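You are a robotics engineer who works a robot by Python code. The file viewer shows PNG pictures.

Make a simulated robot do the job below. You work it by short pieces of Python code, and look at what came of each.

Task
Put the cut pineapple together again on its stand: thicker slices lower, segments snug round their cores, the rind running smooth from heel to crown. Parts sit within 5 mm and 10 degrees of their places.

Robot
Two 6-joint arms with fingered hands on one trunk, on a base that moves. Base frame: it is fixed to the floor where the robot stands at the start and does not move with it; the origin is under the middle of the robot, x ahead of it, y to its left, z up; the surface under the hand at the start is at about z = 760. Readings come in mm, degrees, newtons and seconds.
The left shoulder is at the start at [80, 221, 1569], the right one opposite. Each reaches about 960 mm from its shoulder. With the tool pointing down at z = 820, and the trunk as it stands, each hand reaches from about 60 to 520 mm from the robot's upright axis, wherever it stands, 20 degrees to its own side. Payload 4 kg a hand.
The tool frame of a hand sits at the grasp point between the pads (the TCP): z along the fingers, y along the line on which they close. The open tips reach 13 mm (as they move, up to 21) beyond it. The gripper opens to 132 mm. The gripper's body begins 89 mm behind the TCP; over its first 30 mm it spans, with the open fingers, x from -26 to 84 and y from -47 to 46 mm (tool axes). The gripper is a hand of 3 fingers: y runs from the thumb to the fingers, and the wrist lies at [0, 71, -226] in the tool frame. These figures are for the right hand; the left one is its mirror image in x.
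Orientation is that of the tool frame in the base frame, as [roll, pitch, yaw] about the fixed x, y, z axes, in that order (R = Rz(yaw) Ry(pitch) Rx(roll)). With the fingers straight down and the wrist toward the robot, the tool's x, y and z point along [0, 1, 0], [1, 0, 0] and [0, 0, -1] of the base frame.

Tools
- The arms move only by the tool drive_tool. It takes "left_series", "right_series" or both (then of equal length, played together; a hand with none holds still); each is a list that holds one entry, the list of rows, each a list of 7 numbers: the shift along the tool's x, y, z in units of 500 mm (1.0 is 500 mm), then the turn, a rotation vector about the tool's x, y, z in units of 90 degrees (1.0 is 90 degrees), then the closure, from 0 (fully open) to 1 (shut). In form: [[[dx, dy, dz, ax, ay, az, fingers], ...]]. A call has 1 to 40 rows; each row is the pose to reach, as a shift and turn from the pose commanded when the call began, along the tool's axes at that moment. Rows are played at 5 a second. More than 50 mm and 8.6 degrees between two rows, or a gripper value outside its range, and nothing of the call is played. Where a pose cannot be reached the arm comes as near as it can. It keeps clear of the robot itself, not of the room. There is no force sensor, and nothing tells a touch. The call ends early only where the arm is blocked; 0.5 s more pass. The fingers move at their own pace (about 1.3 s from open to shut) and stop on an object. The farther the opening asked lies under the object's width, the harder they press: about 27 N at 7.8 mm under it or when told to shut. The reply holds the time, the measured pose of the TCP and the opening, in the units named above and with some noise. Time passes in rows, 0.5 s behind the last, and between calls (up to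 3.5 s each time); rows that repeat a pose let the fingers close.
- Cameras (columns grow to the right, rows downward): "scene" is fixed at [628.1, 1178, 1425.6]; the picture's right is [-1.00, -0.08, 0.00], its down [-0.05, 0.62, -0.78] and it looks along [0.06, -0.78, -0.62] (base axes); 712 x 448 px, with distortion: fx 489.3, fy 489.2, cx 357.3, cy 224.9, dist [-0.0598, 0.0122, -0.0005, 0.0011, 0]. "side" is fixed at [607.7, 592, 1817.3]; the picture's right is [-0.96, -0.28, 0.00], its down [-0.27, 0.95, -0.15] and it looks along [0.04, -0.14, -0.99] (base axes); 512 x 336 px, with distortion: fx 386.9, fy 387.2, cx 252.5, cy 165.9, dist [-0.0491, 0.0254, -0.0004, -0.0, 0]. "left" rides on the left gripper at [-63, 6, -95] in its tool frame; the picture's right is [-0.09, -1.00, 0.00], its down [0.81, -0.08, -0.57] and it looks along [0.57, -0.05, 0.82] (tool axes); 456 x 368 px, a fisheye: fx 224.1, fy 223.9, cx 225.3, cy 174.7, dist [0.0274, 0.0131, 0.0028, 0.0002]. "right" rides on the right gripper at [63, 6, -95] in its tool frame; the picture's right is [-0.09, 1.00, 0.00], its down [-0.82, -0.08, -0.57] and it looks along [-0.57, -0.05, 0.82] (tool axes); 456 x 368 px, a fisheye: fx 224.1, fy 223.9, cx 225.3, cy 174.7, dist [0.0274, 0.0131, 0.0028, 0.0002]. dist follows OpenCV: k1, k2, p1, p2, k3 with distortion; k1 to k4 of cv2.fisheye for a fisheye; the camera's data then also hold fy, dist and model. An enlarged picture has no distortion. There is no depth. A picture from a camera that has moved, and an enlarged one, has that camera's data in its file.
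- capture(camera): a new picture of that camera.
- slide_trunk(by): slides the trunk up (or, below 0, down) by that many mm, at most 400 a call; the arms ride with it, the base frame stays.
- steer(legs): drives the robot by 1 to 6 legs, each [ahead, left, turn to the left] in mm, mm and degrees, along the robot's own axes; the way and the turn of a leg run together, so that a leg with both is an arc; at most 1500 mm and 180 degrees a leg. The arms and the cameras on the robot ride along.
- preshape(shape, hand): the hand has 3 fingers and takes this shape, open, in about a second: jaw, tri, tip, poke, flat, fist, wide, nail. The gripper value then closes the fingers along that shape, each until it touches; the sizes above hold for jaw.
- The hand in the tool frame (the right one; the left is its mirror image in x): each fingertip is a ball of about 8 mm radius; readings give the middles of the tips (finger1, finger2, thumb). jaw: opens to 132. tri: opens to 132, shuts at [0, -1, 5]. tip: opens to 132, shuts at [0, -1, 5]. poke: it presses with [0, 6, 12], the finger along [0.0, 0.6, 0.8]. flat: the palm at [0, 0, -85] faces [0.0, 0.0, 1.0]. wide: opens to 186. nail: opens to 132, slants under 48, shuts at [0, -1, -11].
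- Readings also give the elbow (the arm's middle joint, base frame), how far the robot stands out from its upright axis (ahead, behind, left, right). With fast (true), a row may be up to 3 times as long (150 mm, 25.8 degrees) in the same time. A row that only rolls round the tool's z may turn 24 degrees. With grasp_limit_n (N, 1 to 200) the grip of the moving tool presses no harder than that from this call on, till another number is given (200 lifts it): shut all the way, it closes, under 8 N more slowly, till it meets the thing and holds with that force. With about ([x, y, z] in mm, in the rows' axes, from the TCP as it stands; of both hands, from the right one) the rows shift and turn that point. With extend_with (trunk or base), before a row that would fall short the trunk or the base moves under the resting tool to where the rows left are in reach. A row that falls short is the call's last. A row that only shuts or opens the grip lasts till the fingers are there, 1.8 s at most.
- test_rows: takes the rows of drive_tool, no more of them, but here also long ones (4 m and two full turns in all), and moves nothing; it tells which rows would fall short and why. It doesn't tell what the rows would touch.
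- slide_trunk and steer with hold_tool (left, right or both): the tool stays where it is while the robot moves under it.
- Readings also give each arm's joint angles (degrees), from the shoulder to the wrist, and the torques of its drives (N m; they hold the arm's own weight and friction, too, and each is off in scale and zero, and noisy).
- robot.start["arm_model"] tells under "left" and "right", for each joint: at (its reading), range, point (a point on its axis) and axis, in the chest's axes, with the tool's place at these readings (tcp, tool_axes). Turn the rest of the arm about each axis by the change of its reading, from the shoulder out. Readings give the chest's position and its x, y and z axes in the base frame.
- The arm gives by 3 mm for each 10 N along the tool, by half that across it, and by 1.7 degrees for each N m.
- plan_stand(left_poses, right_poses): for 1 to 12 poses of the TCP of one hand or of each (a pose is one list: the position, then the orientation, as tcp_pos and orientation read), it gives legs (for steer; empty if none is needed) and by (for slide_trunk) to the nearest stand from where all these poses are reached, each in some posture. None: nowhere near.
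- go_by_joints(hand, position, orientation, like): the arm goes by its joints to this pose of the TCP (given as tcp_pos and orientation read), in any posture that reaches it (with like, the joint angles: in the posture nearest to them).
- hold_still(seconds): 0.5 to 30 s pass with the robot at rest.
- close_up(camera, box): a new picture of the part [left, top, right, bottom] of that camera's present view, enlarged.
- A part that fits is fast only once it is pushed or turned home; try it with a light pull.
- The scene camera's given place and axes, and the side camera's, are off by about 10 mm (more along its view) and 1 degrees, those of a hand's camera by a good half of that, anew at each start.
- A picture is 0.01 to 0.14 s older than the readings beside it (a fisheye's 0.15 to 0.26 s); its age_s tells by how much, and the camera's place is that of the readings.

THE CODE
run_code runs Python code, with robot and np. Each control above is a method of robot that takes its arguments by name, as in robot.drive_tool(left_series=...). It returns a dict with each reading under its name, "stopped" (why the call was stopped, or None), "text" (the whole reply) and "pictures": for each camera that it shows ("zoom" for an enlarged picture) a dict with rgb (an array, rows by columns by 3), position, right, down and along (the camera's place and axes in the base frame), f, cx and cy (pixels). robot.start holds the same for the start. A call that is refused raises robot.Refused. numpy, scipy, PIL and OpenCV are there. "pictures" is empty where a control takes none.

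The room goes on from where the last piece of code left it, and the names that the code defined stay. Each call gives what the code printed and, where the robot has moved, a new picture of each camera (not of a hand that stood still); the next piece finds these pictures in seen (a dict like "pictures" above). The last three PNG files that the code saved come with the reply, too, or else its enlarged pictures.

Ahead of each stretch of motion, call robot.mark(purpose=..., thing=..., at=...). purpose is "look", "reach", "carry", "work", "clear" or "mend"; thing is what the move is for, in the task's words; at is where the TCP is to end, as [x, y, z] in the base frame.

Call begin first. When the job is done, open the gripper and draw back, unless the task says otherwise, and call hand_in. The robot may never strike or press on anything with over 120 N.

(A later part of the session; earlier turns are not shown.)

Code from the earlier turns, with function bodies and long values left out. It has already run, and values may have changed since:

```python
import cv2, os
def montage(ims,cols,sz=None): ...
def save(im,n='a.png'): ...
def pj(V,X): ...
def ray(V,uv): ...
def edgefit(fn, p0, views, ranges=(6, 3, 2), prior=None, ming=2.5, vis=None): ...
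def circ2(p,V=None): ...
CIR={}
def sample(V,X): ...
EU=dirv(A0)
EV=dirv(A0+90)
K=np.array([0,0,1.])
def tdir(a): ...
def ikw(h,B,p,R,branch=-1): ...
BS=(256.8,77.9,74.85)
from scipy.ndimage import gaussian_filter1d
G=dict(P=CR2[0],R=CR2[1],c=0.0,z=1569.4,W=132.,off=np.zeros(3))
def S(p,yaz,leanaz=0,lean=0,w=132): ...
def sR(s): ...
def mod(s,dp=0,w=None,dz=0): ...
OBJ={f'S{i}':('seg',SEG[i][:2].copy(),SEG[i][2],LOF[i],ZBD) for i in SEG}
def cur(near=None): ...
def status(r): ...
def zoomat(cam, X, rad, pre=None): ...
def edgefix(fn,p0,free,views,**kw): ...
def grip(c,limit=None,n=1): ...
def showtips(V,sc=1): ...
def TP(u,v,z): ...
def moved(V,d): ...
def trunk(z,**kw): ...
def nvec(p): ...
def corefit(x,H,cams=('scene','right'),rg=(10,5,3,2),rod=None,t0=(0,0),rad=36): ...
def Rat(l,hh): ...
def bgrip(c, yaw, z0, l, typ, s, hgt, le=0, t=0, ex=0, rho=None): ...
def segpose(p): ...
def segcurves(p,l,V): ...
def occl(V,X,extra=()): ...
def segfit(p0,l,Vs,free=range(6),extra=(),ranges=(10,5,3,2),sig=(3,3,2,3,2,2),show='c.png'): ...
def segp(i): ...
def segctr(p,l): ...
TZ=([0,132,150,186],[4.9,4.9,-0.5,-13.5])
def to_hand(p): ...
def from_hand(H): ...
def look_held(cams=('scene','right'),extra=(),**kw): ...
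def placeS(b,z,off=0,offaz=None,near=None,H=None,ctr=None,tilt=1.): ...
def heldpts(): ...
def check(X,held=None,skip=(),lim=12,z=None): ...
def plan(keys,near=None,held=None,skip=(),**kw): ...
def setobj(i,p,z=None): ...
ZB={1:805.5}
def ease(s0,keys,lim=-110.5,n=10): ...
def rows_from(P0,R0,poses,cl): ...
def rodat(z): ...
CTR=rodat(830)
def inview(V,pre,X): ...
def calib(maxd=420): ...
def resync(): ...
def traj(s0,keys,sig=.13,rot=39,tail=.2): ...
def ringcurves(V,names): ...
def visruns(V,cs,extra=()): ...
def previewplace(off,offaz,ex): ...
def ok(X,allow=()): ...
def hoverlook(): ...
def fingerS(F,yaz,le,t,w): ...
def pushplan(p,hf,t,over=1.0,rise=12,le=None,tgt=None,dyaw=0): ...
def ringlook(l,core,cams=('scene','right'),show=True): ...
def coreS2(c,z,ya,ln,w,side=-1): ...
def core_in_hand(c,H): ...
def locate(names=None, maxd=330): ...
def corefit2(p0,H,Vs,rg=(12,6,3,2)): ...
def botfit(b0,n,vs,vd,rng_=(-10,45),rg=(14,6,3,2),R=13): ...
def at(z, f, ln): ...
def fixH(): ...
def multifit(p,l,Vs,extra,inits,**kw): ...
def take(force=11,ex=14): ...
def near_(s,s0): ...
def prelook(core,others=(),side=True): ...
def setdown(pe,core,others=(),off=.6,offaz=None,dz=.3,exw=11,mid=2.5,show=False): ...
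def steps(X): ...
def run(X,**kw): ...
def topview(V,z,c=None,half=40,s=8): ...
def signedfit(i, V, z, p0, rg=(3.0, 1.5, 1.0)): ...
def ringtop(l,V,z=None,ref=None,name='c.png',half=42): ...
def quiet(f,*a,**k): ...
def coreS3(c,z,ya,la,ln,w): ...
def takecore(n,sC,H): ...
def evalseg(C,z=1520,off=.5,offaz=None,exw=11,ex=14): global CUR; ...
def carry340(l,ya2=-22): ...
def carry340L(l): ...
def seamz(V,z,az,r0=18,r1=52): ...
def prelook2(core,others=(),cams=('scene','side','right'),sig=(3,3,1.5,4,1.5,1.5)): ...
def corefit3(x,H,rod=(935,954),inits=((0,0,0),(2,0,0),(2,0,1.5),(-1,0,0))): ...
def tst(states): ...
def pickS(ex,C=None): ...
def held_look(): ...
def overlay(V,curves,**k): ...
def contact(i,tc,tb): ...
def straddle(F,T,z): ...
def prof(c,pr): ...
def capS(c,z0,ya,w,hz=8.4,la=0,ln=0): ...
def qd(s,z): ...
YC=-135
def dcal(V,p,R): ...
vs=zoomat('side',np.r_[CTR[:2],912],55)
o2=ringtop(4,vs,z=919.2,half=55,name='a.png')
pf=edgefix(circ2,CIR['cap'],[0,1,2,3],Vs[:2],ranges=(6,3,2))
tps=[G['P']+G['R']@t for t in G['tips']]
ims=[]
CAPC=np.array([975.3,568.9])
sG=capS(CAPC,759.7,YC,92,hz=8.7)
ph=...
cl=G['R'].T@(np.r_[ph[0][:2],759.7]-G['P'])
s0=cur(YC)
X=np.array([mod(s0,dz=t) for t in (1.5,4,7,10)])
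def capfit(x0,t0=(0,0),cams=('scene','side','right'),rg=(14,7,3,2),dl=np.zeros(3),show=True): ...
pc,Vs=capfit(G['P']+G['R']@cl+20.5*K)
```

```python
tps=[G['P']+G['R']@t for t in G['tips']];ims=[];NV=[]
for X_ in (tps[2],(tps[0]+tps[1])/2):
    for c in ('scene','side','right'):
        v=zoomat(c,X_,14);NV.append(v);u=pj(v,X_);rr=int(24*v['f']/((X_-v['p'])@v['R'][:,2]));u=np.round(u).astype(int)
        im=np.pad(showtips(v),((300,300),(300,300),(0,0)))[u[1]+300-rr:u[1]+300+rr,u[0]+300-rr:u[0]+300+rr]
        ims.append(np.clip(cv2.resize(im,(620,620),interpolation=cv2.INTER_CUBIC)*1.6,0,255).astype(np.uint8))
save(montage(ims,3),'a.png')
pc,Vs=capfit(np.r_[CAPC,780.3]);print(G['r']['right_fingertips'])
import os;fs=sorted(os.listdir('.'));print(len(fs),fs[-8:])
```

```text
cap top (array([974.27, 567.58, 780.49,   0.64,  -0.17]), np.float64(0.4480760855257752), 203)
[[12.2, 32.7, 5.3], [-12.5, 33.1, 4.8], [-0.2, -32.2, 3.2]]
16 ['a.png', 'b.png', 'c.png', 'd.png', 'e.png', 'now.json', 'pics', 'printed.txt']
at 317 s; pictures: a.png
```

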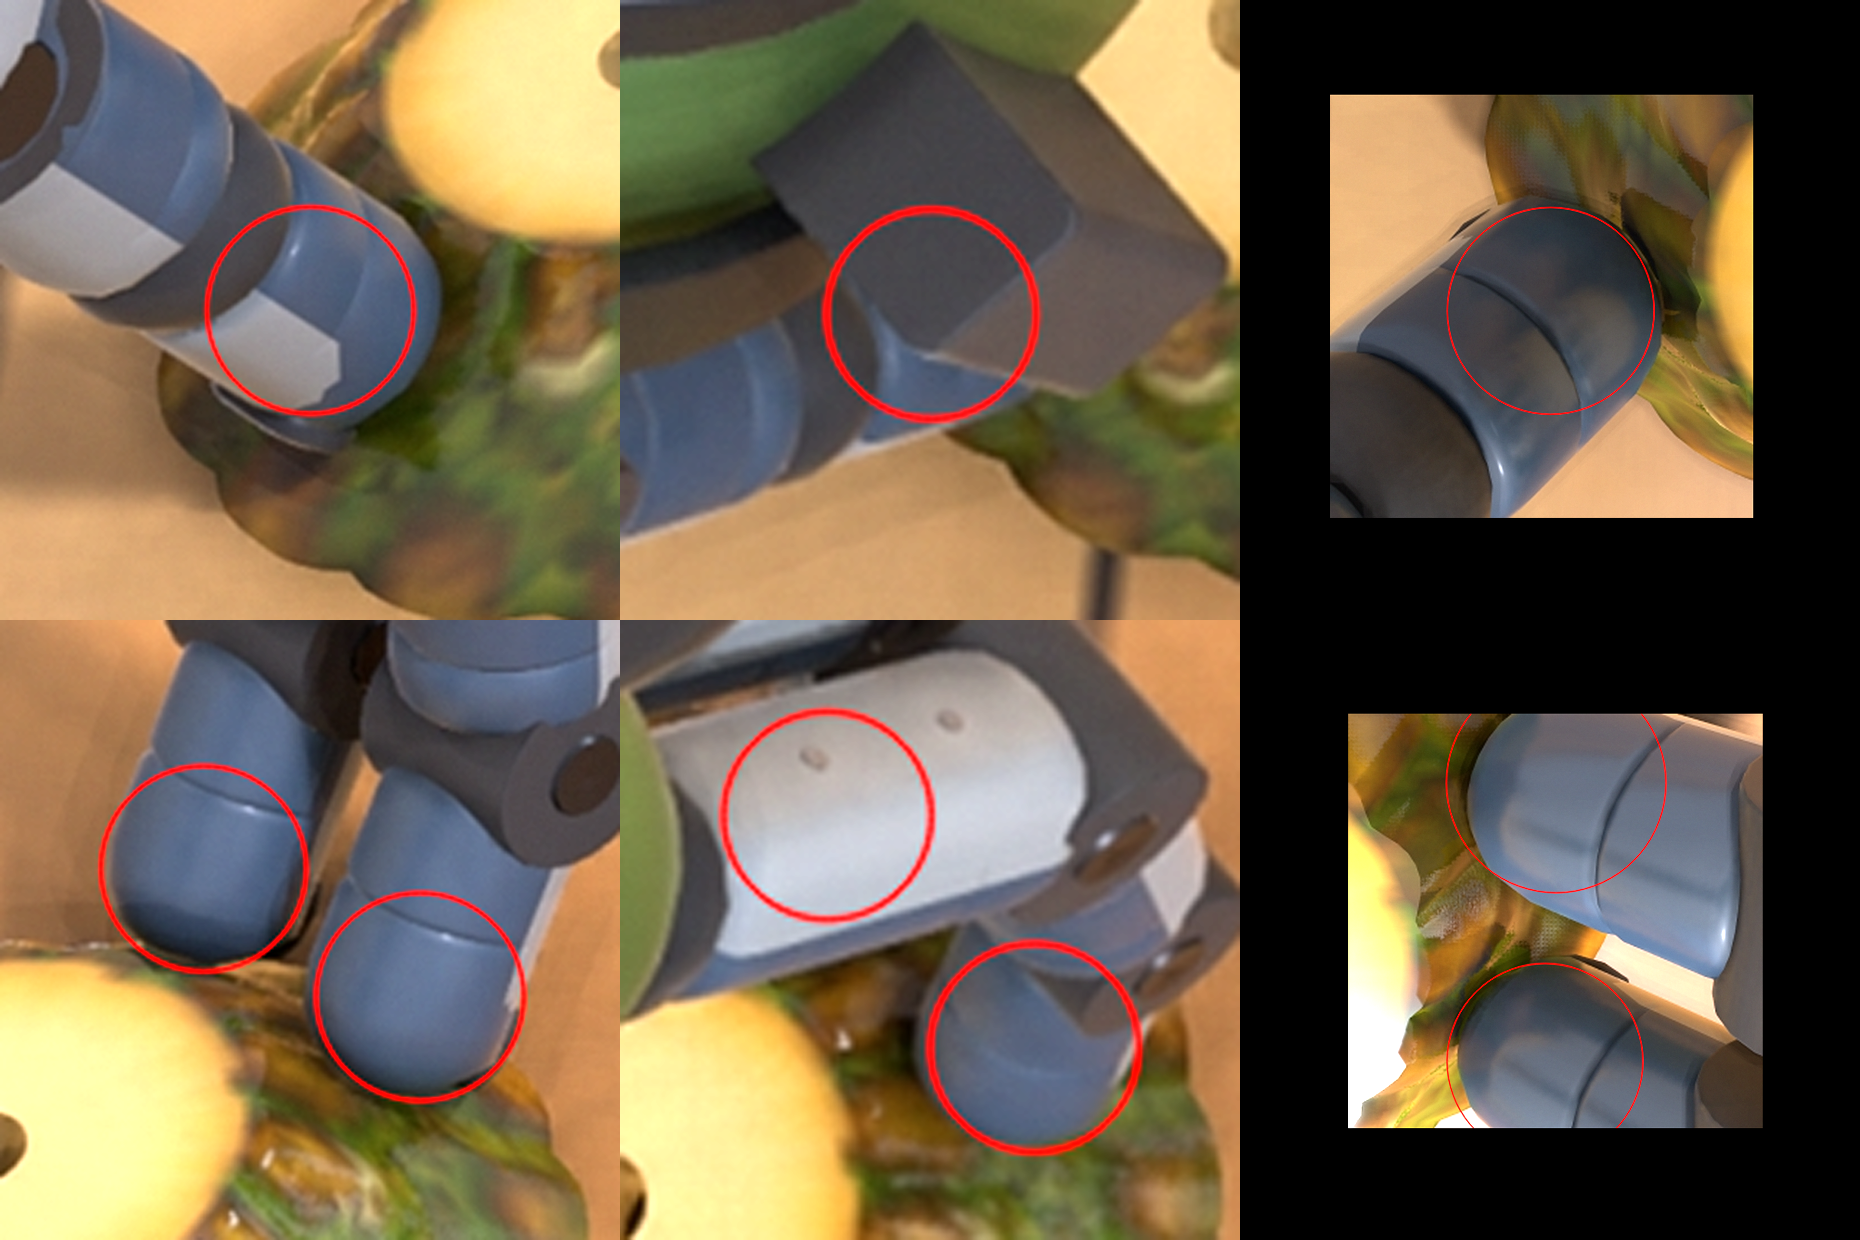

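View /workdir/runs/start0/a.png

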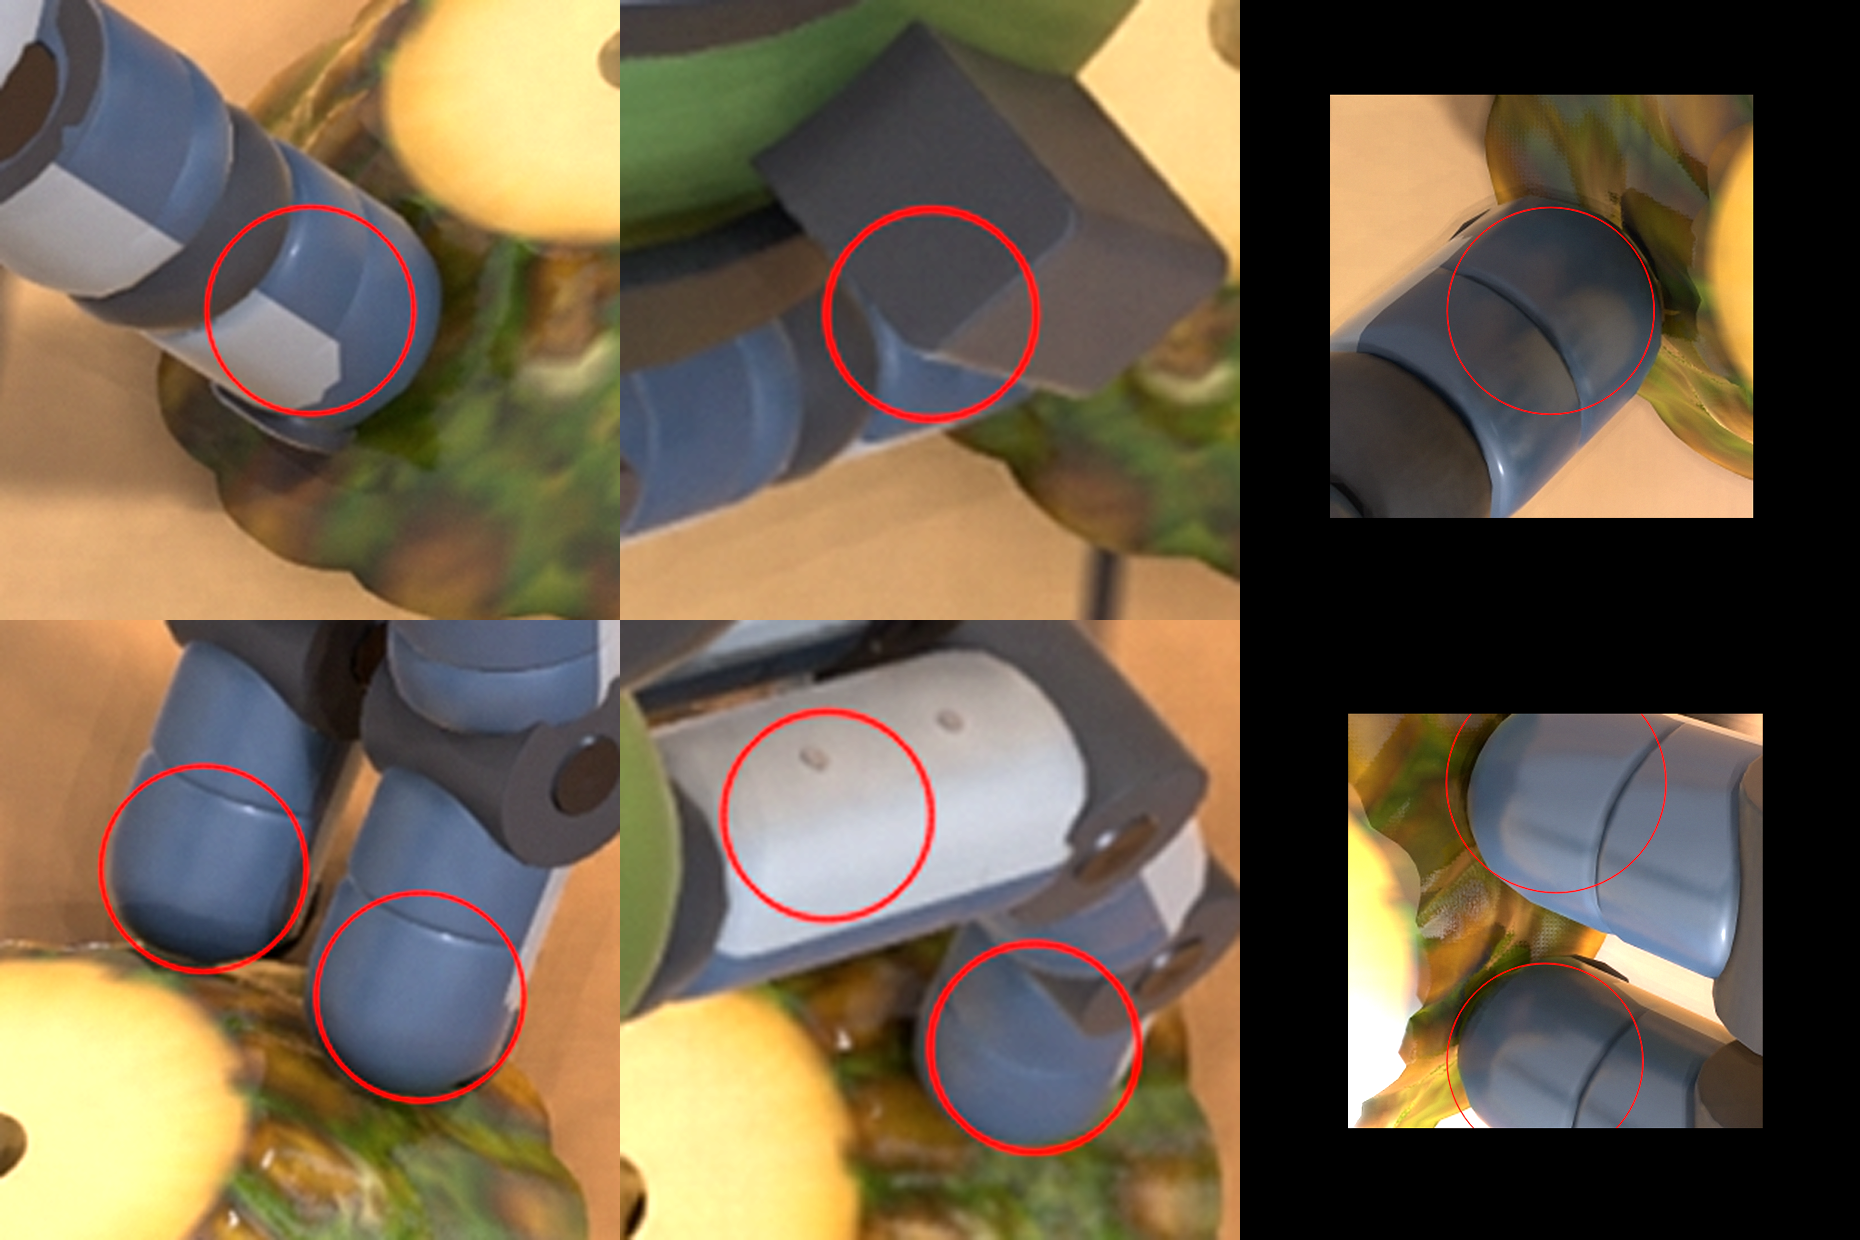

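```python
CAPC=np.array([974.2,567.6]);OBJ['cap']=('rnd',CAPC,759.7,780.2,41,20)
robot.mark(purpose='mend',thing='cap of the pineapple, new grip with the nails',at=[float(CAPC[0]),float(CAPC[1]),775.])
r=robot.preshape(shape='nail',hand='right');G['W']=132.;G['c']=0.;G['hold']=0;status(r);print(r['text'][:1500])
```

```text
stopped None t 317.6 cam-cmd [ 2.78 -0.72 -0.51] [-0.16  0.11 -0.01] read-cmd [ 0.02 -0.92 -0.3 ] w 131.8 trunk 1399.2
  tips [[11.6, 74.0, 5.8], [-12.4, 72.4, 5.8], [-0.2, -74.0, 5.9]] q [56.3, 33.5, 0.0, 46.2, 23.9, -45.5, 141.8]
clock: 317.6
left_tcp_pos: [36.4, 870.6, 869.8]
left_orientation: [151.4, 0.1, 178.0]
left_gripper_width: 132.1
left_shape: jaw
left_fingertips: [[-11.8, 73.6, 5.0], [13.3, 74.8, 4.6], [0.0, -75.3, 4.4]]
left_joint angles: [0.0, 36.8, 0.0, 56.2, 0.1, -104.4, 0.0]
left_joint torques: [0.45, 20.45, 0.58, 6.69, -0.02, -0.1, 0.09]
left_elbow: [19.4, 476.6, 1122.0]
right_tcp_pos: [974.9, 567.3, 782.6]
right_orientation: [179.7, 0.1, -31.7]
right_gripper_width: 131.8
right_shape: nail
right_fingertips: [[11.6, 74.0, 5.8], [-12.4, 72.4, 5.8], [-0.2, -74.0, 5.9]]
right_joint angles: [56.3, 33.5, 0.0, 46.2, 23.9, -45.5, 141.8]
right_joint torques: [-0.27, 18.36, 0.8, 7.69, 0.16, 0.32, -0.26]
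right_elbow: [652.9, 332.5, 1109.2]
trunk travel left (down, up): [-652.0, 188.0]
robot x, y, heading: [232.5, 134.1, 87.9]
stands out: [806.0, 290.0, 291.0, 809.0]
chest position: [232.2, 139.4, 1399.2]
chest axes: [[0.0352, 0.9994, -0.0029], [-0.9994, 0.0352, 0.0013], [0.0014, 0.0028, 1.0]]
at 318 s; pictures: scene, right, side
```

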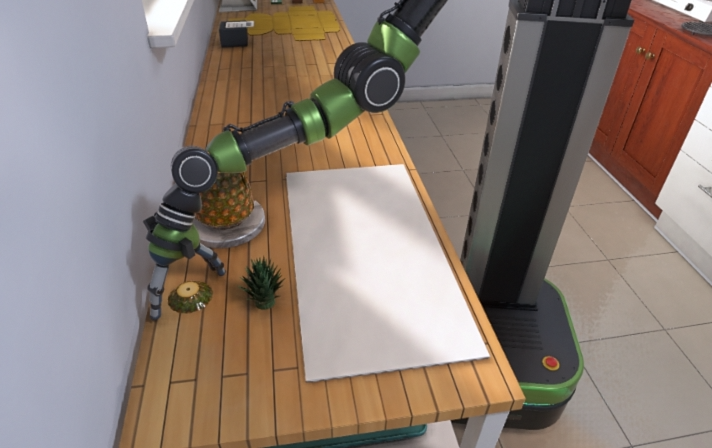

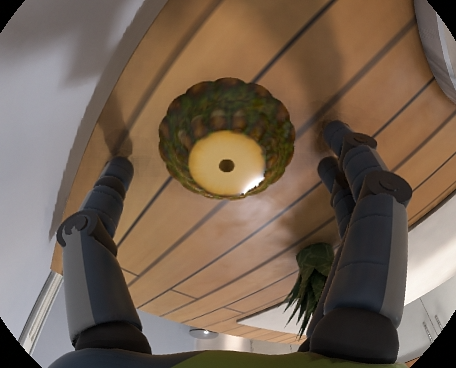

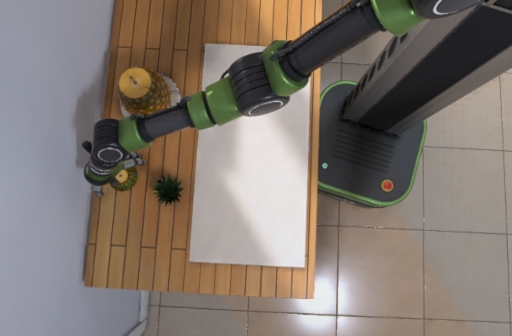

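```python
s0=cur(YC);s1=S(np.r_[CAPC,787.]+9*tdir(YC),YC,YC,12,64)
X=np.array([s0+t*(s1-s0) for t in (.1,.3,.55,.8,.95,1)]);X[:,6]=[115,95,78,68,64,64]
check(X[-1:],skip=('cap',));print(steps(X))
r=run(X,grasp_limit_n=10)
def tipshots(cams=('scene','side','right'),name='a.png',rad=22):
    tps=[G['P']+G['R']@t for t in G['tips']];ims=[];NV=[]
    for X_ in (tps[2],(tps[0]+tps[1])/2):
        for c in cams:
            v=zoomat(c,X_,rad);NV.append(v);u=pj(v,X_);rr=int(rad*1.3*v['f']/((X_-v['p'])@v['R'][:,2]));u=np.round(u).astype(int)
            im=np.pad(showtips(v),((300,300),(300,300),(0,0)))[u[1]+300-rr:u[1]+300+rr,u[0]+300-rr:u[0]+300+rr]
            ims.append(np.clip(cv2.resize(im,(560,560),interpolation=cv2.INTER_CUBIC)*1.5,0,255).astype(np.uint8))
    save(montage(ims,len(cams)),name);return NV
NV=tipshots()
```

```text
near: {'table': (6.2, 'f1tip', 0.0)}
 q [ 58.  23.  60.  35. -41. 133. 658.] [ 58.  23.  60.  35. -41. 133. 658.] unreach 0
(np.float64(2.7), np.float64(3.0))
stopped None t 319.5 cam-cmd [ 3.29 -1.06 -1.76] [-0.18  0.27  0.05] read-cmd [1.16 1.04 0.5 ] w 64.7 trunk 1399.2
  tips [[12.0, 39.3, 0.0], [-11.9, 40.0, -0.1], [0.4, -41.2, -1.0]] q [59.1, 23.5, 0.0, 60.0, 36.0, -41.3, 132.4]
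at 319 s; pictures: scene, right, side, a.png
```

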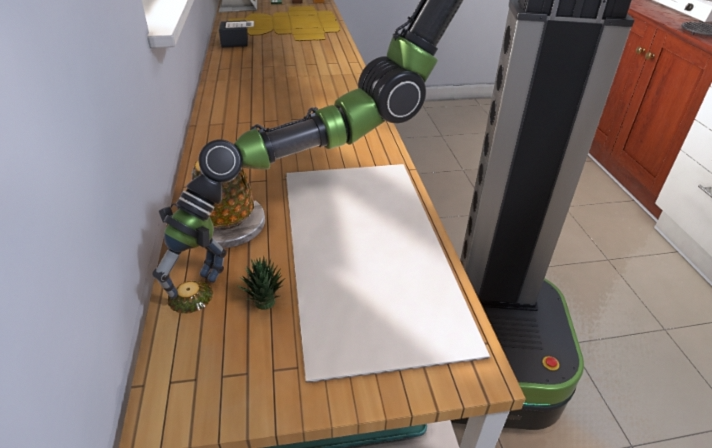

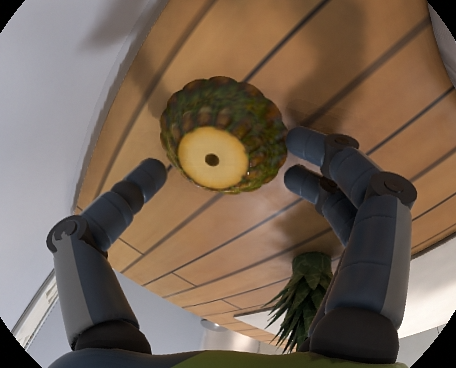

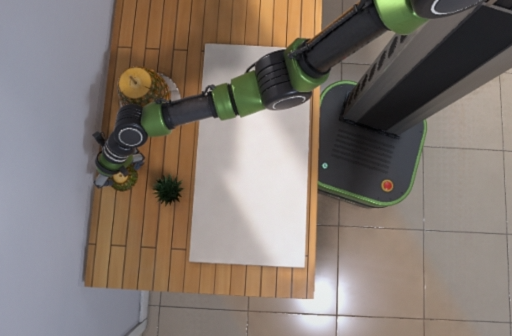

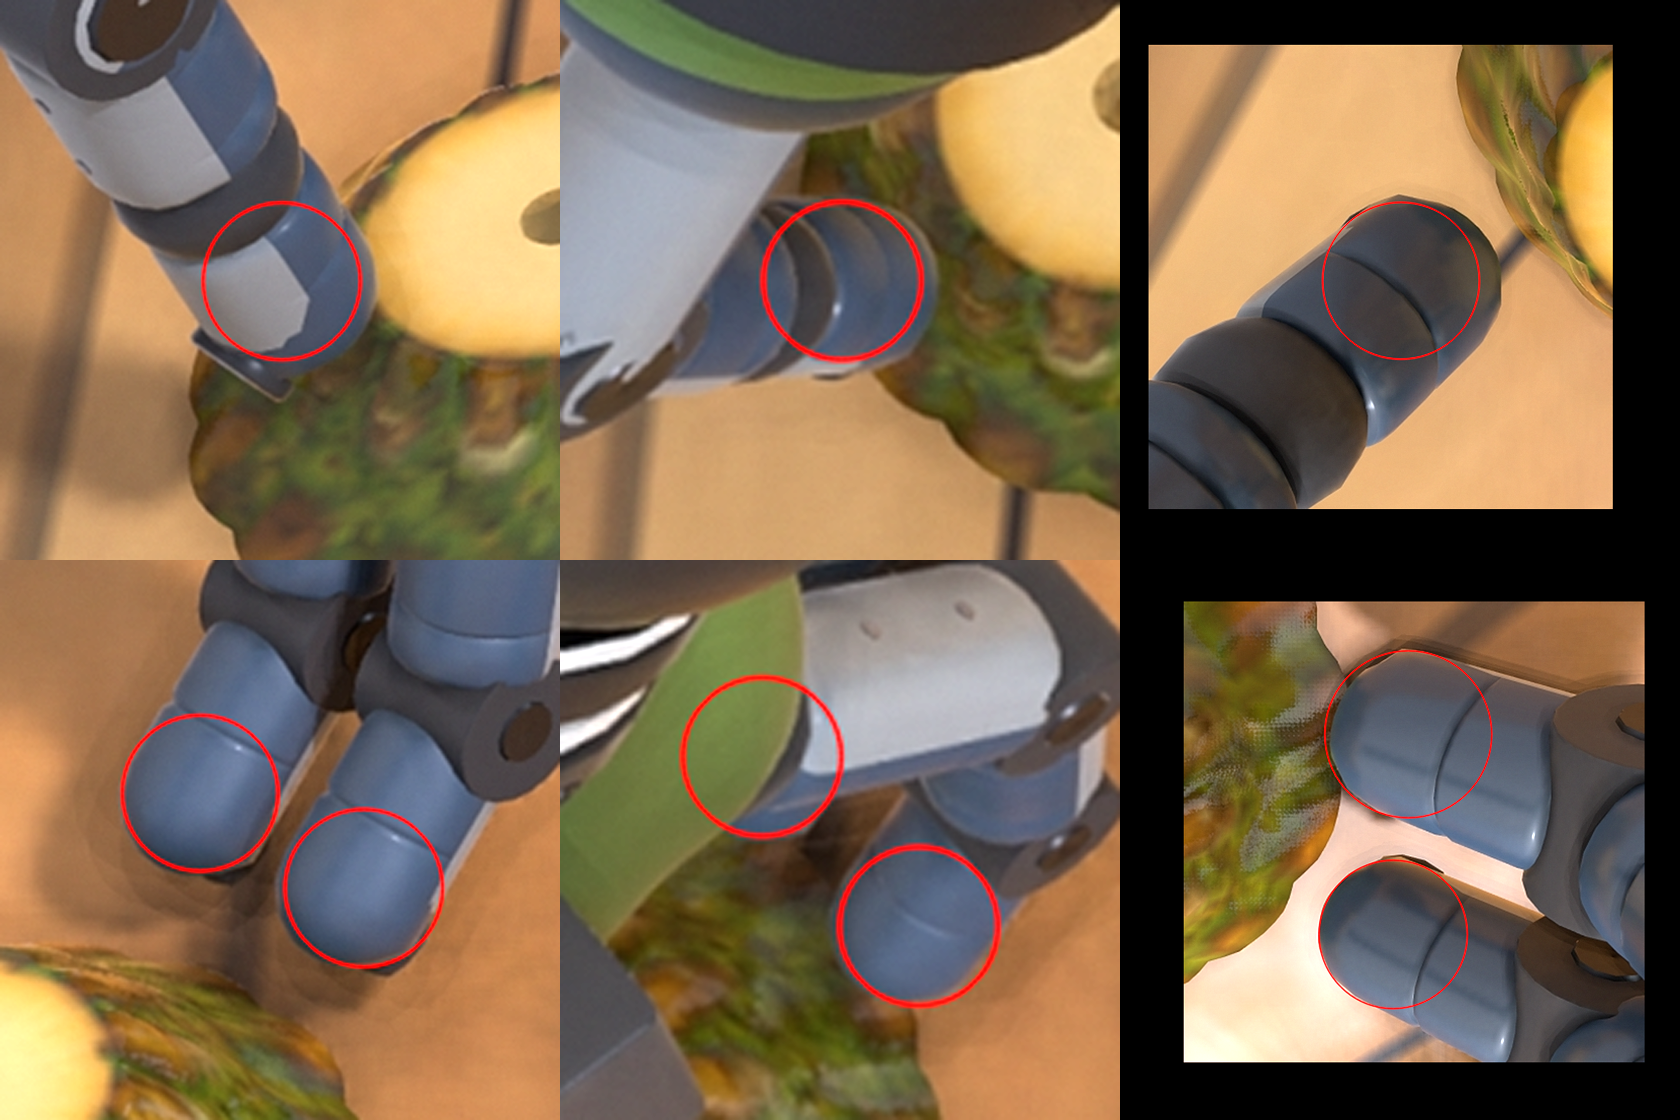

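```python
tps=[G['P']+G['R']@t for t in G['tips']]
vh=zoomat('right',G['P']+G['R']@np.array([14,52,-22]),42);vsn=zoomat('scene',tps[2],10)
def gridim(v,sc=2):
    im=np.clip(cv2.resize(v['img'],None,fx=sc,fy=sc,interpolation=cv2.INTER_CUBIC)*1.5,0,255).astype(np.uint8).copy()
    for x in range(0,v['img'].shape[1],50): cv2.line(im,(x*sc,0),(x*sc,8),(255,255,0),1);cv2.putText(im,str(x),(x*sc+2,20),0,.45,(255,255,0))
    for y in range(0,v['img'].shape[0],50): cv2.line(im,(0,y*sc),(8,y*sc),(255,255,0),1);cv2.putText(im,str(y),(10,y*sc+5),0,.45,(255,255,0))
    return im
save(montage([gridim(vh),gridim(vsn)],2),'a.png');print(vh['img'].shape,vsn['img'].shape,pj(vsn,tps[2]),vsn['f']/np.linalg.norm(tps[2]-vsn['p']))
```

```text
(456, 456, 3) (449, 712, 3) [363.28 228.06] 4.066044831167836
at 319 s; pictures: none, as the robot has not moved
```

View /workdir/runs/start0/a.png

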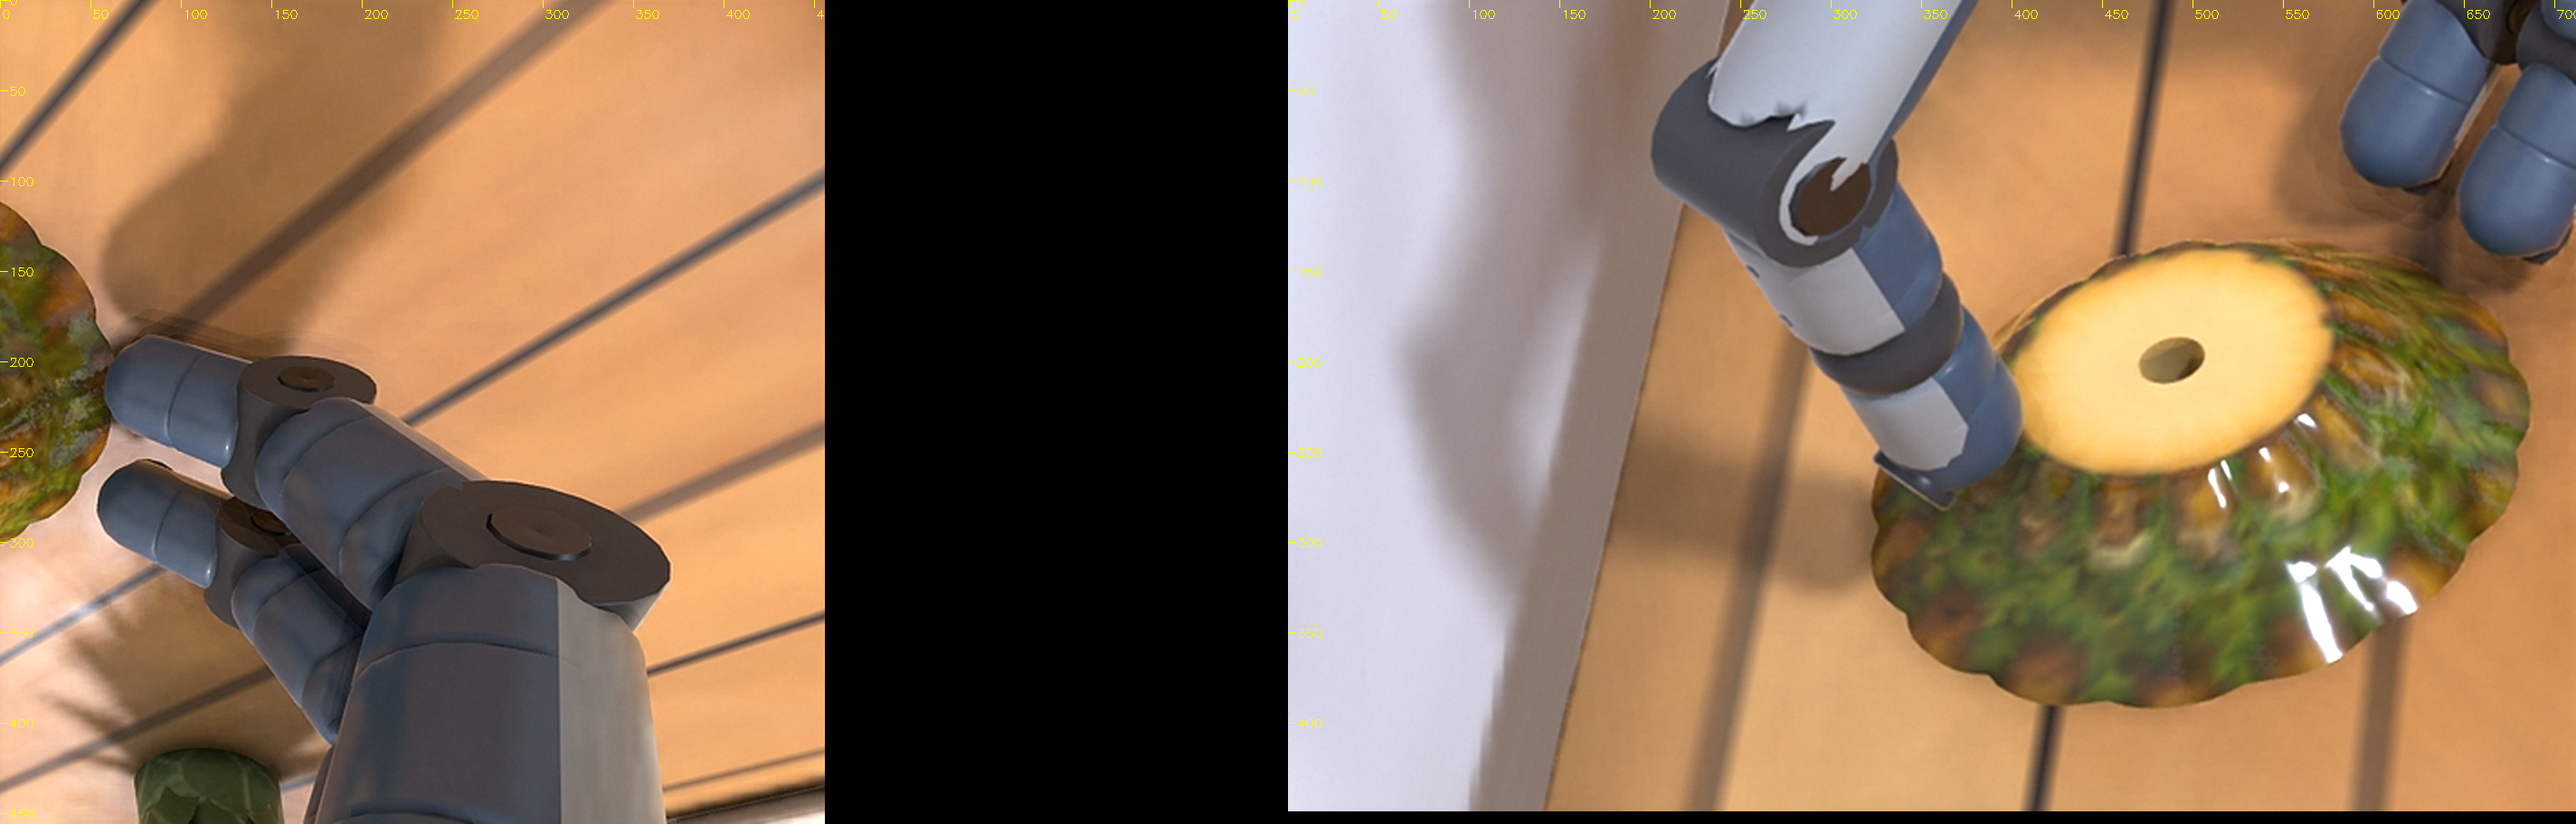

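```python
def ontool(V,uv,x):
    o_,d_=ray(V,np.array(uv,float));o_=G['R'].T@(o_-G['P']);d_=G['R'].T@d_;return o_+d_*(x-o_[0])/d_[0]
for x in (20.5,21.5,22.5): print(x,'DIP',ontool(vh,(169.2,209.5),x),'PIP',ontool(vh,(298.5,292.4),x+1.5))
print('tip',ontool(vh,(83,213),12),G['tips'])
print('thumb ball',ontool(vsn,(369.8,232),0),'MCP/PIP disc',ontool(vsn,((1830-1288)/1.809,197/1.809),-12))
for W in (5,6,7,8): print(W,ontool(vsn,(324.5,253.2),W),ontool(vsn,(362.6,281.4),-W),ontool(vsn,(368,273.6),-W))
P0=G['P']+G['R']@np.array([0,-48,5.]);print([ (pj(vsn,P0+G['R']@e*10)-pj(vsn,P0)).round(1) for e in np.eye(3)])
im=vsn['img'][195:305,305:425];save(np.clip(cv2.resize(im,None,fx=8,fy=8,interpolation=cv2.INTER_CUBIC)*1.7,0,255).astype(np.uint8),'a.png')
```

```text
20.5 DIP [ 20.5   53.21 -17.86] PIP [ 22.    57.53 -51.35]
21.5 DIP [ 21.5   52.16 -19.72] PIP [ 23.    56.34 -52.47]
22.5 DIP [ 22.5   51.1  -21.58] PIP [ 24.    55.14 -53.6 ]
tip [12.   39.24  0.21] [[ 12.   39.3   0. ]
 [-11.9  40.   -0.1]
 [  0.4 -41.2  -1. ]]
thumb ball [  0.   -39.84   0.63] MCP/PIP disc [-12.   -63.96 -51.99]
5 [  5.   -48.36   4.79] [ -5.   -45.92   8.65] [ -5.   -44.42   7.25]
6 [  6.   -47.68   5.72] [ -6.   -46.62   7.7 ] [ -6.   -45.12   6.31]
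7 [  7.   -46.99   6.64] [ -7.   -47.33   6.76] [ -7.   -45.82   5.37]
8 [  8.   -46.31   7.57] [ -8.   -48.03   5.81] [ -8.   -46.53   4.42]
[array([-28. , -19.3]), array([ 37.5, -19.1]), array([ 2. , 34.9])]
at 319 s; pictures: a.png
```

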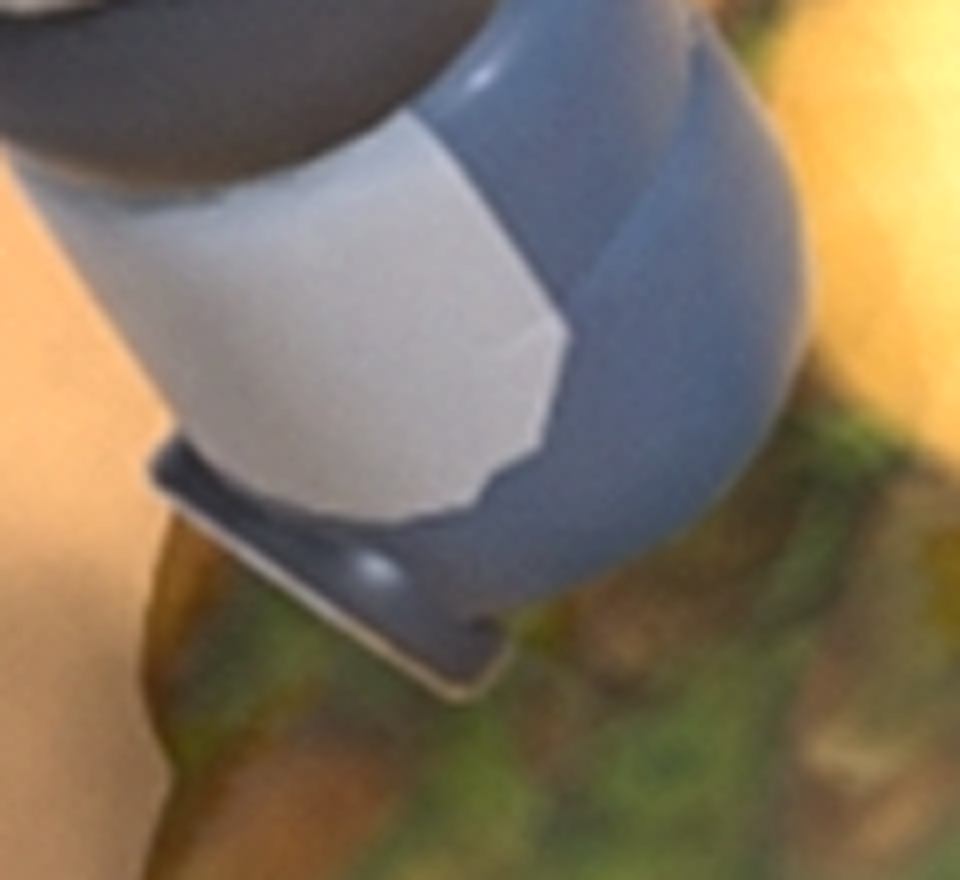

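```python
def uvview(V,u0,u1,v0,v1,z,s=5):
    a,b=np.meshgrid(np.arange(u0,u1,1/s),np.arange(v1,v0,-1/s));return sample(V,a[...,None]*EU+b[...,None]*EV+z*K)
ims=[]
for c,rad in (('side',75),('scene',75)):
    v=zoomat(c,TP(590,590,760),rad);im=uvview(v,510,690,520,660,759.7).copy()
    for u in range(520,690,20): cv2.line(im,((u-510)*5,0),((u-510)*5,12),(255,0,0),1);cv2.putText(im,str(u),((u-510)*5+2,24),0,.45,(255,0,0))
    for vv in range(540,660,20): cv2.line(im,(0,(660-vv)*5),(12,(660-vv)*5),(255,0,0),1);cv2.putText(im,str(vv),(14,(660-vv)*5+4),0,.45,(255,0,0))
    ims.append(im)
save(montage(ims,2),'a.png')
def edgepos(V,fix,lo,hi,z,along):
    s=np.arange(lo,hi,.2);t=np.arange(fix-10,fix+10,.5)
    X=(t[:,None,None]*EU+s[None,:,None]*EV if along=='u' else t[:,None,None]*EV+s[None,:,None]*EU)+z*K
    I=gaussian_filter1d(sample(V,X).astype(float).mean(0),3,axis=0);g_=np.linalg.norm(np.gradient(I,axis=0),axis=1)
    pk=[j for j in range(2,len(s)-2) if g_[j]==g_[max(0,j-6):j+7].max() and g_[j]>1.2];return [(round(s[j],1),round(g_[j],1)) for j in pk]
for u in (580,700,860,1000):
    v=zoomat('side',TP(u,595,760),55);print(u,'table end',edgepos(v,u,605,650,759.7,'u'),'board',edgepos(v,u,540,575,765.7,'u') if u<880 else '')
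for vv in (580,610):
    v=zoomat('side',TP(560,vv,760),45);print(vv,'front',edgepos(v,vv,530,570,759.7,'v'))
print(robot.start['arm_model']['right'] if 0 else [ (j['range']) for j in robot.start['arm_model']['right'].get('joints',[])] )
```

```text
580 table end [(np.float64(632.8), np.float64(22.7)), (np.float64(649.2), np.float64(25.6))] board [(np.float64(550.4), np.float64(14.5)), (np.float64(555.2), np.float64(1.6)), (np.float64(558.6), np.float64(3.0))]
700 table end [(np.float64(631.8), np.float64(4.1)), (np.float64(647.4), np.float64(25.9))] board [(np.float64(550.8), np.float64(15.8)), (np.float64(555.2), np.float64(2.6))]
860 table end [(np.float64(632.8), np.float64(5.4)), (np.float64(648.4), np.float64(24.7))] board [(np.float64(550.8), np.float64(20.1)), (np.float64(555.4), np.float64(2.3))]
1000 table end [(np.float64(632.8), np.float64(7.7)), (np.float64(648.6), np.float64(26.3))] board 
580 front [(np.float64(533.6), np.float64(1.7)), (np.float64(539.0), np.float64(11.8)), (np.float64(557.8), np.float64(9.3)), (np.float64(560.4), np.float64(9.3))]
610 front [(np.float64(539.0), np.float64(27.9)), (np.float64(557.8), np.float64(7.8)), (np.float64(560.4), np.float64(7.7))]
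[]
at 319 s; pictures: a.png
```

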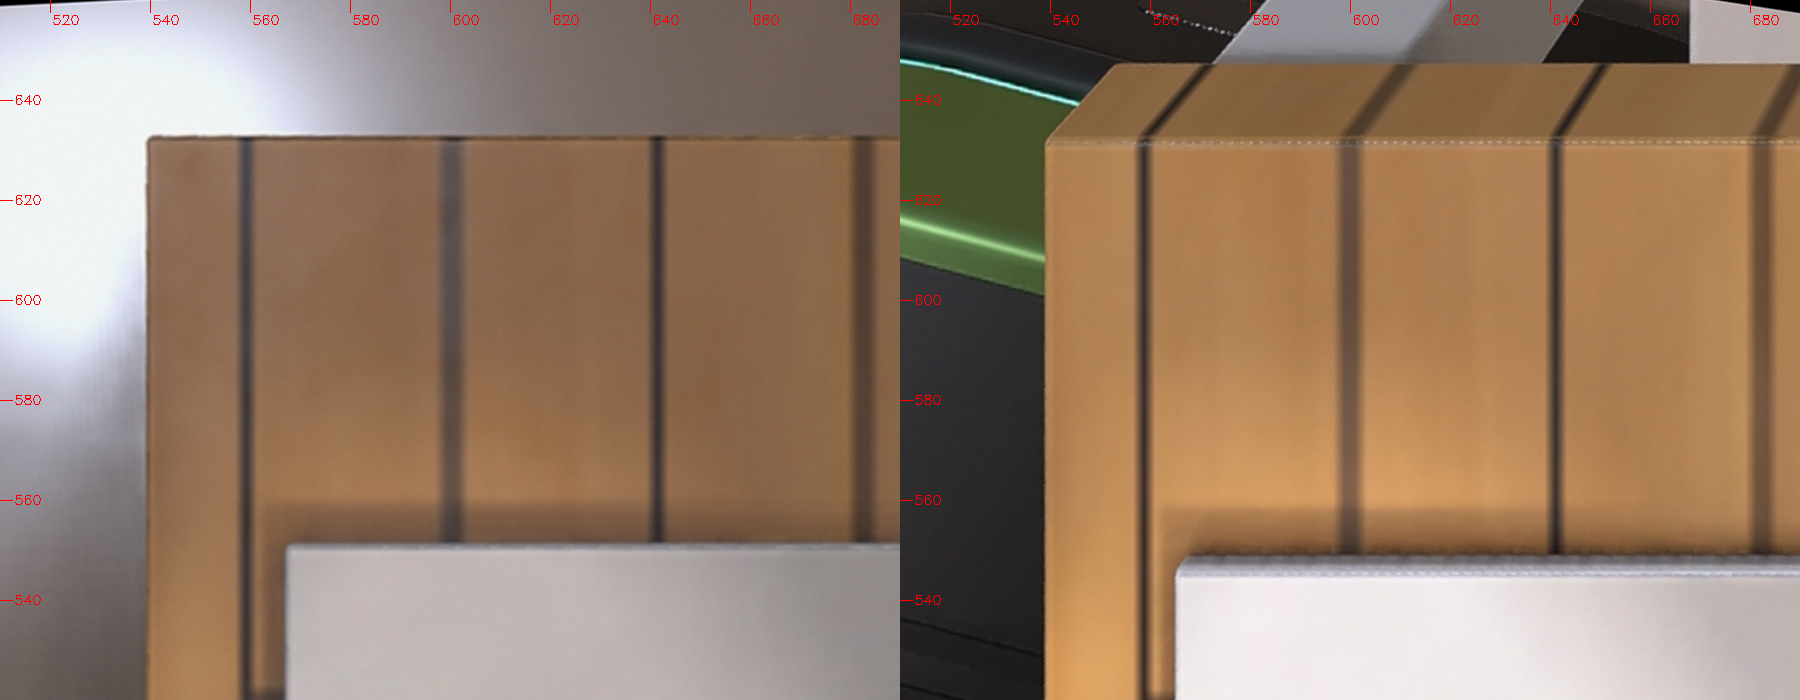

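```python
TZ0=TZ;TZ=([0,48,64.7,100,132],[-11,-4,0,3.8,5.4])
WD=100;TH_=np.array([0,-58.3,4.6])
def thumbS(u,v,z,ya,ln=2,w=WD):
    s=S(TP(u,v,z),ya,ya,ln,w);s[:3]-=sR(s)@TH_;return s
u0,v0=np.r_[CAPC,0]@EU,np.r_[CAPC,0]@EV;print(u0,v0)
ZS=780.2+8.0-3.2
way=[(u0,v0,-116),(1072,420,-116),(1062,490,-117),(1030,555,-122),(975,592,-130),(900,600,-138),(750,600,-143),(600,600,-143),(574,600,-143),(556,616,-143)]
SS=[thumbS(u,v,ZS,ya) for u,v,ya in way]
for z in (1340,1320):
    print(z,[qd(s,z) for s in SS])
Xd=np.vstack([a+np.linspace(0,1,8)[:,None]*(b-a) for a,b in zip(SS,SS[1:])]);check(Xd,skip=('cap',),z=1320,lim=25)
sF=S(TP(556,616,763),-143,0,0,90);print(qd(sF,1320),qd(mod(sF,dz=60),1320))
for z in (1320,1400,1450): print(z,[qd(S(rodat(h),ya),z) for h in (975,930) for ya in(-143,-125)])
print(robot.start['arm_model']['right'].keys());print(str(robot.start['arm_model']['right'])[:1200])
```

```text
1077.494669424411 332.0250553226056
1340 [([63, 25, 70, 34, -70, 123], 630), ([54, 28, 65, 31, -63, 130], 647), ([47, 32, 58, 27, -57, 137], 663), ([39, 33, 58, 18, -52, 152], 665), ([30, 28, 65, 4, -52, 173], 645), ([22, 21, 77, -9, -56, -167], 609), ([4, 10, 92, -24, -67, -144], 554), ([-15, 6, 97, -33, -77, -127], 534), ([-19, 6, 96, -35, -79, -124], 535), ([-21, 9, 93, -36, -80, -122], 549)]
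1320 [([63, 25, 74, 33, -73, 125], 620), ([54, 28, 68, 30, -66, 132], 637), ([47, 32, 62, 26, -61, 139], 653), ([39, 32, 62, 17, -55, 153], 655), ([30, 28, 69, 4, -55, 173], 635), ([22, 21, 80, -9, -60, -167], 599), ([4, 10, 95, -23, -70, -145], 543), ([-15, 6, 99, -33, -80, -129], 522), ([-19, 7, 99, -34, -82, -126], 523), ([-21, 9, 96, -35, -82, -124], 537)]
 near: {'stand': (14.8, 'f1tip', 0.0), 'table': (8.0, 'f2tip', 0.46), 'crown': (7.3, 'f2link', 0.19), 'crown2': (8.6, 'f2link', 0.18), 'crown1': (8.9, 'f2link', 0.19)}
 q [ -21.    6.   62.  -35.  -82. -178.  522.] [ 63.  32.  99.  33. -55. 179. 655.] unreach 0
([-14, 15, 85, -32, -75, -126], 580) ([-14, 16, 93, -31, -83, -131], 548)
1320 [([78, 25, 108, 25, -99, 151], 486), ([79, 27, 104, 35, -105, 137], 502), ([78, 21, 105, 24, -93, 149], 499), ([79, 23, 101, 34, -100, 134], 515)]
1400 [([78, 19, 102, 24, -88, 146], 511), ([79, 21, 98, 34, -95, 131], 527), ([78, 16, 98, 24, -82, 144], 530), ([79, 19, 94, 33, -90, 127], 545)]
1450 [([78, 16, 97, 25, -81, 143], 533), ([79, 19, 93, 34, -89, 127], 548), ([78, 14, 92, 25, -75, 140], 555), ([79, 17, 88, 34, -83, 123], 570)]
dict_keys(['at', 'range', 'point', 'axis', 'slides', 'tcp', 'tool_axes'])
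{'at': [-25.97, 43.08, 0.0, 37.02, 18.16, -115.84, 28.63], 'range': [[-107.0, 107.0], [-66.0, 124.0], [0.0, 0.0], [2.0, 147.0], [-164.0, 164.0], [-115.0, 115.0], [-172.0, 172.0]], 'point': [[74.1, -222.1, 103.8], [74.4, -222.1, 0.2], [143.8, -188.3, -81.7], [330.5, -97.6, -246.7], [421.8, -53.2, -302.6], [627.9, 47.2, -341.7], [583.2, 47.2, -395.6]], 'axis': [[0.0035, 0.0008, -1.0], [0.4379, -0.899, 0.0009], [0.0, 0.0, 0.0], [0.4379, -0.899, 0.0009], [0.8863, 0.4315, -0.1685], [0.369, -0.8775, -0.3064], [-0.6383, 0.0004, -0.7698]], 'slides': [False, False, False, False, False, False, False], 'tcp': [558.5, 47.3, -567.8], 'tool_axes': [[-0.0001, 1.0, 0.0006], [1.0, 0.0001, 0.0059], [0.0059, 0.0006, -1.0]]}
at 319 s; pictures: none, as the robot has not moved
```

```python
way=[(u0,v0,-116),(1075,420,-115),(1066,490,-113),(1034,555,-110),(975,592,-103),(900,600,-88),(750,600,-50),(600,600,-10),(574,600,-3),(556,616,3)]
SS=[thumbS(u,v,ZS,ya) for u,v,ya in way]
for z in (1360,1330):
    print(z,[qd(s,z) for s in SS])
    sF=S(TP(556,616,763),53,0,0,90);print('  final',qd(sF,z),qd(mod(sF,dz=60),z))
Xd=np.vstack([a+np.linspace(0,1,8)[:,None]*(b-a) for a,b in zip(SS,SS[1:])]);check(Xd,skip=('cap',),z=1340,lim=25)
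for z in (1340,1400,1450,1520): print(z,[qd(S(rodat(h),ya),z)[0][4:] for ya in(53,80,110,140) for h in (975,930)])
```

```text
1360 [([63, 25, 67, 35, -67, 121], 641), ([54, 30, 59, 32, -60, 127], 661), ([48, 35, 50, 31, -55, 129], 681), ([41, 37, 46, 30, -52, 131], 690), ([36, 33, 53, 30, -55, 131], 676), ([33, 28, 62, 35, -65, 122], 653), ([26, 23, 70, 41, -86, 99], 633), ([12, 25, 67, 41, -103, 79], 641), ([9, 26, 65, 40, -105, 75], 645), ([6, 30, 59, 39, -105, 71], 663)]
  final ([-5, 36, 44, 19, -116, 29], 693) ([-5, 34, 59, 21, -128, 34], 663)
1330 [([63, 25, 72, 34, -71, 124], 625), ([54, 29, 65, 31, -65, 130], 646), ([48, 34, 57, 29, -60, 132], 666), ([41, 36, 53, 28, -57, 135], 675), ([36, 33, 59, 28, -60, 134], 661), ([33, 27, 68, 33, -69, 125], 637), ([26, 23, 75, 41, -90, 102], 616), ([12, 25, 72, 42, -106, 82], 625), ([9, 26, 71, 41, -109, 79], 629), ([6, 30, 64, 40, -109, 75], 647)]
  final ([-5, 35, 52, 20, -122, 32], 677) ([-5, 34, 64, 23, -132, 37], 649)
 near: {'stand': (14.8, 'f1tip', 0.0), 'table': (8.0, 'f1tip', 0.65), 'crown': (15.8, 'f2link', 0.18), 'crown2': (16.5, 'f2link', 0.18), 'crown1': (18.1, 'f2link', 0.18)}
 q [   6.   23.   51.   29. -108.   73.  621.] [ 63.  36.  73.  42. -55. 134. 680.] unreach 0
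1340 [[-140, -76], [-136, -70], [-126, -100], [-122, -94], [-111, -122], [-106, -117], [-98, -145], [-93, -141]]
1400 [[-134, -68], [-129, -63], [-121, -92], [-116, -87], [-105, -116], [-100, -111], [-91, -140], [-85, -137]]
1450 [[-128, -62], [-123, -57], [-115, -87], [-110, -82], [-99, -111], [-94, -106], [-84, -137], [-78, -133]]
1520 [[-119, -55], [-112, -50], [-107, -79], [-101, -74], [-91, -104], [-85, -99], [-74, -131], [-68, -127]]
at 319 s; pictures: none, as the robot has not moved
```

```python
print(G['z'])
def qd1(s,z):
    q,D=ikw('right',BS+(z,),s[:3],sR(s));return (None if q is None else round(q[4],1),round(D))
for z in (1399,1385):
  for ya,cu,cv in ((53,556,616),(58,555,613)):
    print(z,ya,[(la,ln,qd1(S(TP(cu,cv,762),ya,la,ln,90),z)) for la,ln in((0,0),(ya-90,4),(ya-90,7),(ya-110,5),(ya-110,7))])
for ln in (2,5):
    SS=[thumbS(u,v,ZS,ya,ln) for u,v,ya in way];print(ln,[qd1(s,1399) for s in SS])
```

```text
1399.2
1399 53 [(0, 0, (np.float64(-105.1), 715)), (-37, 4, (np.float64(-106.6), 710)), (-37, 7, (np.float64(-107.2), 707)), (-57, 5, (np.float64(-107.4), 703)), (-57, 7, (np.float64(-107.7), 698))]
1399 58 [(0, 0, (np.float64(-106.5), 715)), (-32, 4, (np.float64(-107.8), 710)), (-32, 7, (np.float64(-108.3), 708)), (-52, 5, (np.float64(-108.7), 703)), (-52, 7, (np.float64(-108.9), 699))]
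1385 53 [(0, 0, (np.float64(-109.9), 707)), (-37, 4, (np.float64(-110.6), 702)), (-37, 7, (np.float64(-110.9), 698)), (-57, 5, (np.float64(-110.9), 695)), (-57, 7, (np.float64(-110.9), 690))]
1385 58 [(0, 0, (np.float64(-111.3), 707)), (-32, 4, (np.float64(-111.9), 702)), (-32, 7, (np.float64(-112.1), 700)), (-52, 5, (np.float64(-112.2), 695)), (-52, 7, (np.float64(-112.2), 691))]
2 [(np.float64(-61.3), 663), (np.float64(-54.0), 683), (np.float64(-47.6), 702), (np.float64(-43.3), 710), (np.float64(-48.0), 697), (np.float64(-58.9), 675), (np.float64(-80.9), 655), (np.float64(-97.2), 663), (np.float64(-99.3), 667), (np.float64(-98.7), 684)]
5 [(np.float64(-60.2), 662), (np.float64(-52.8), 680), (np.float64(-46.7), 699), (np.float64(-42.7), 706), (np.float64(-46.9), 694), (np.float64(-57.8), 673), (np.float64(-80.7), 658), (np.float64(-97.4), 670), (np.float64(-99.5), 674), (np.float64(-98.7), 692)]
at 319 s; pictures: none, as the robot has not moved
```

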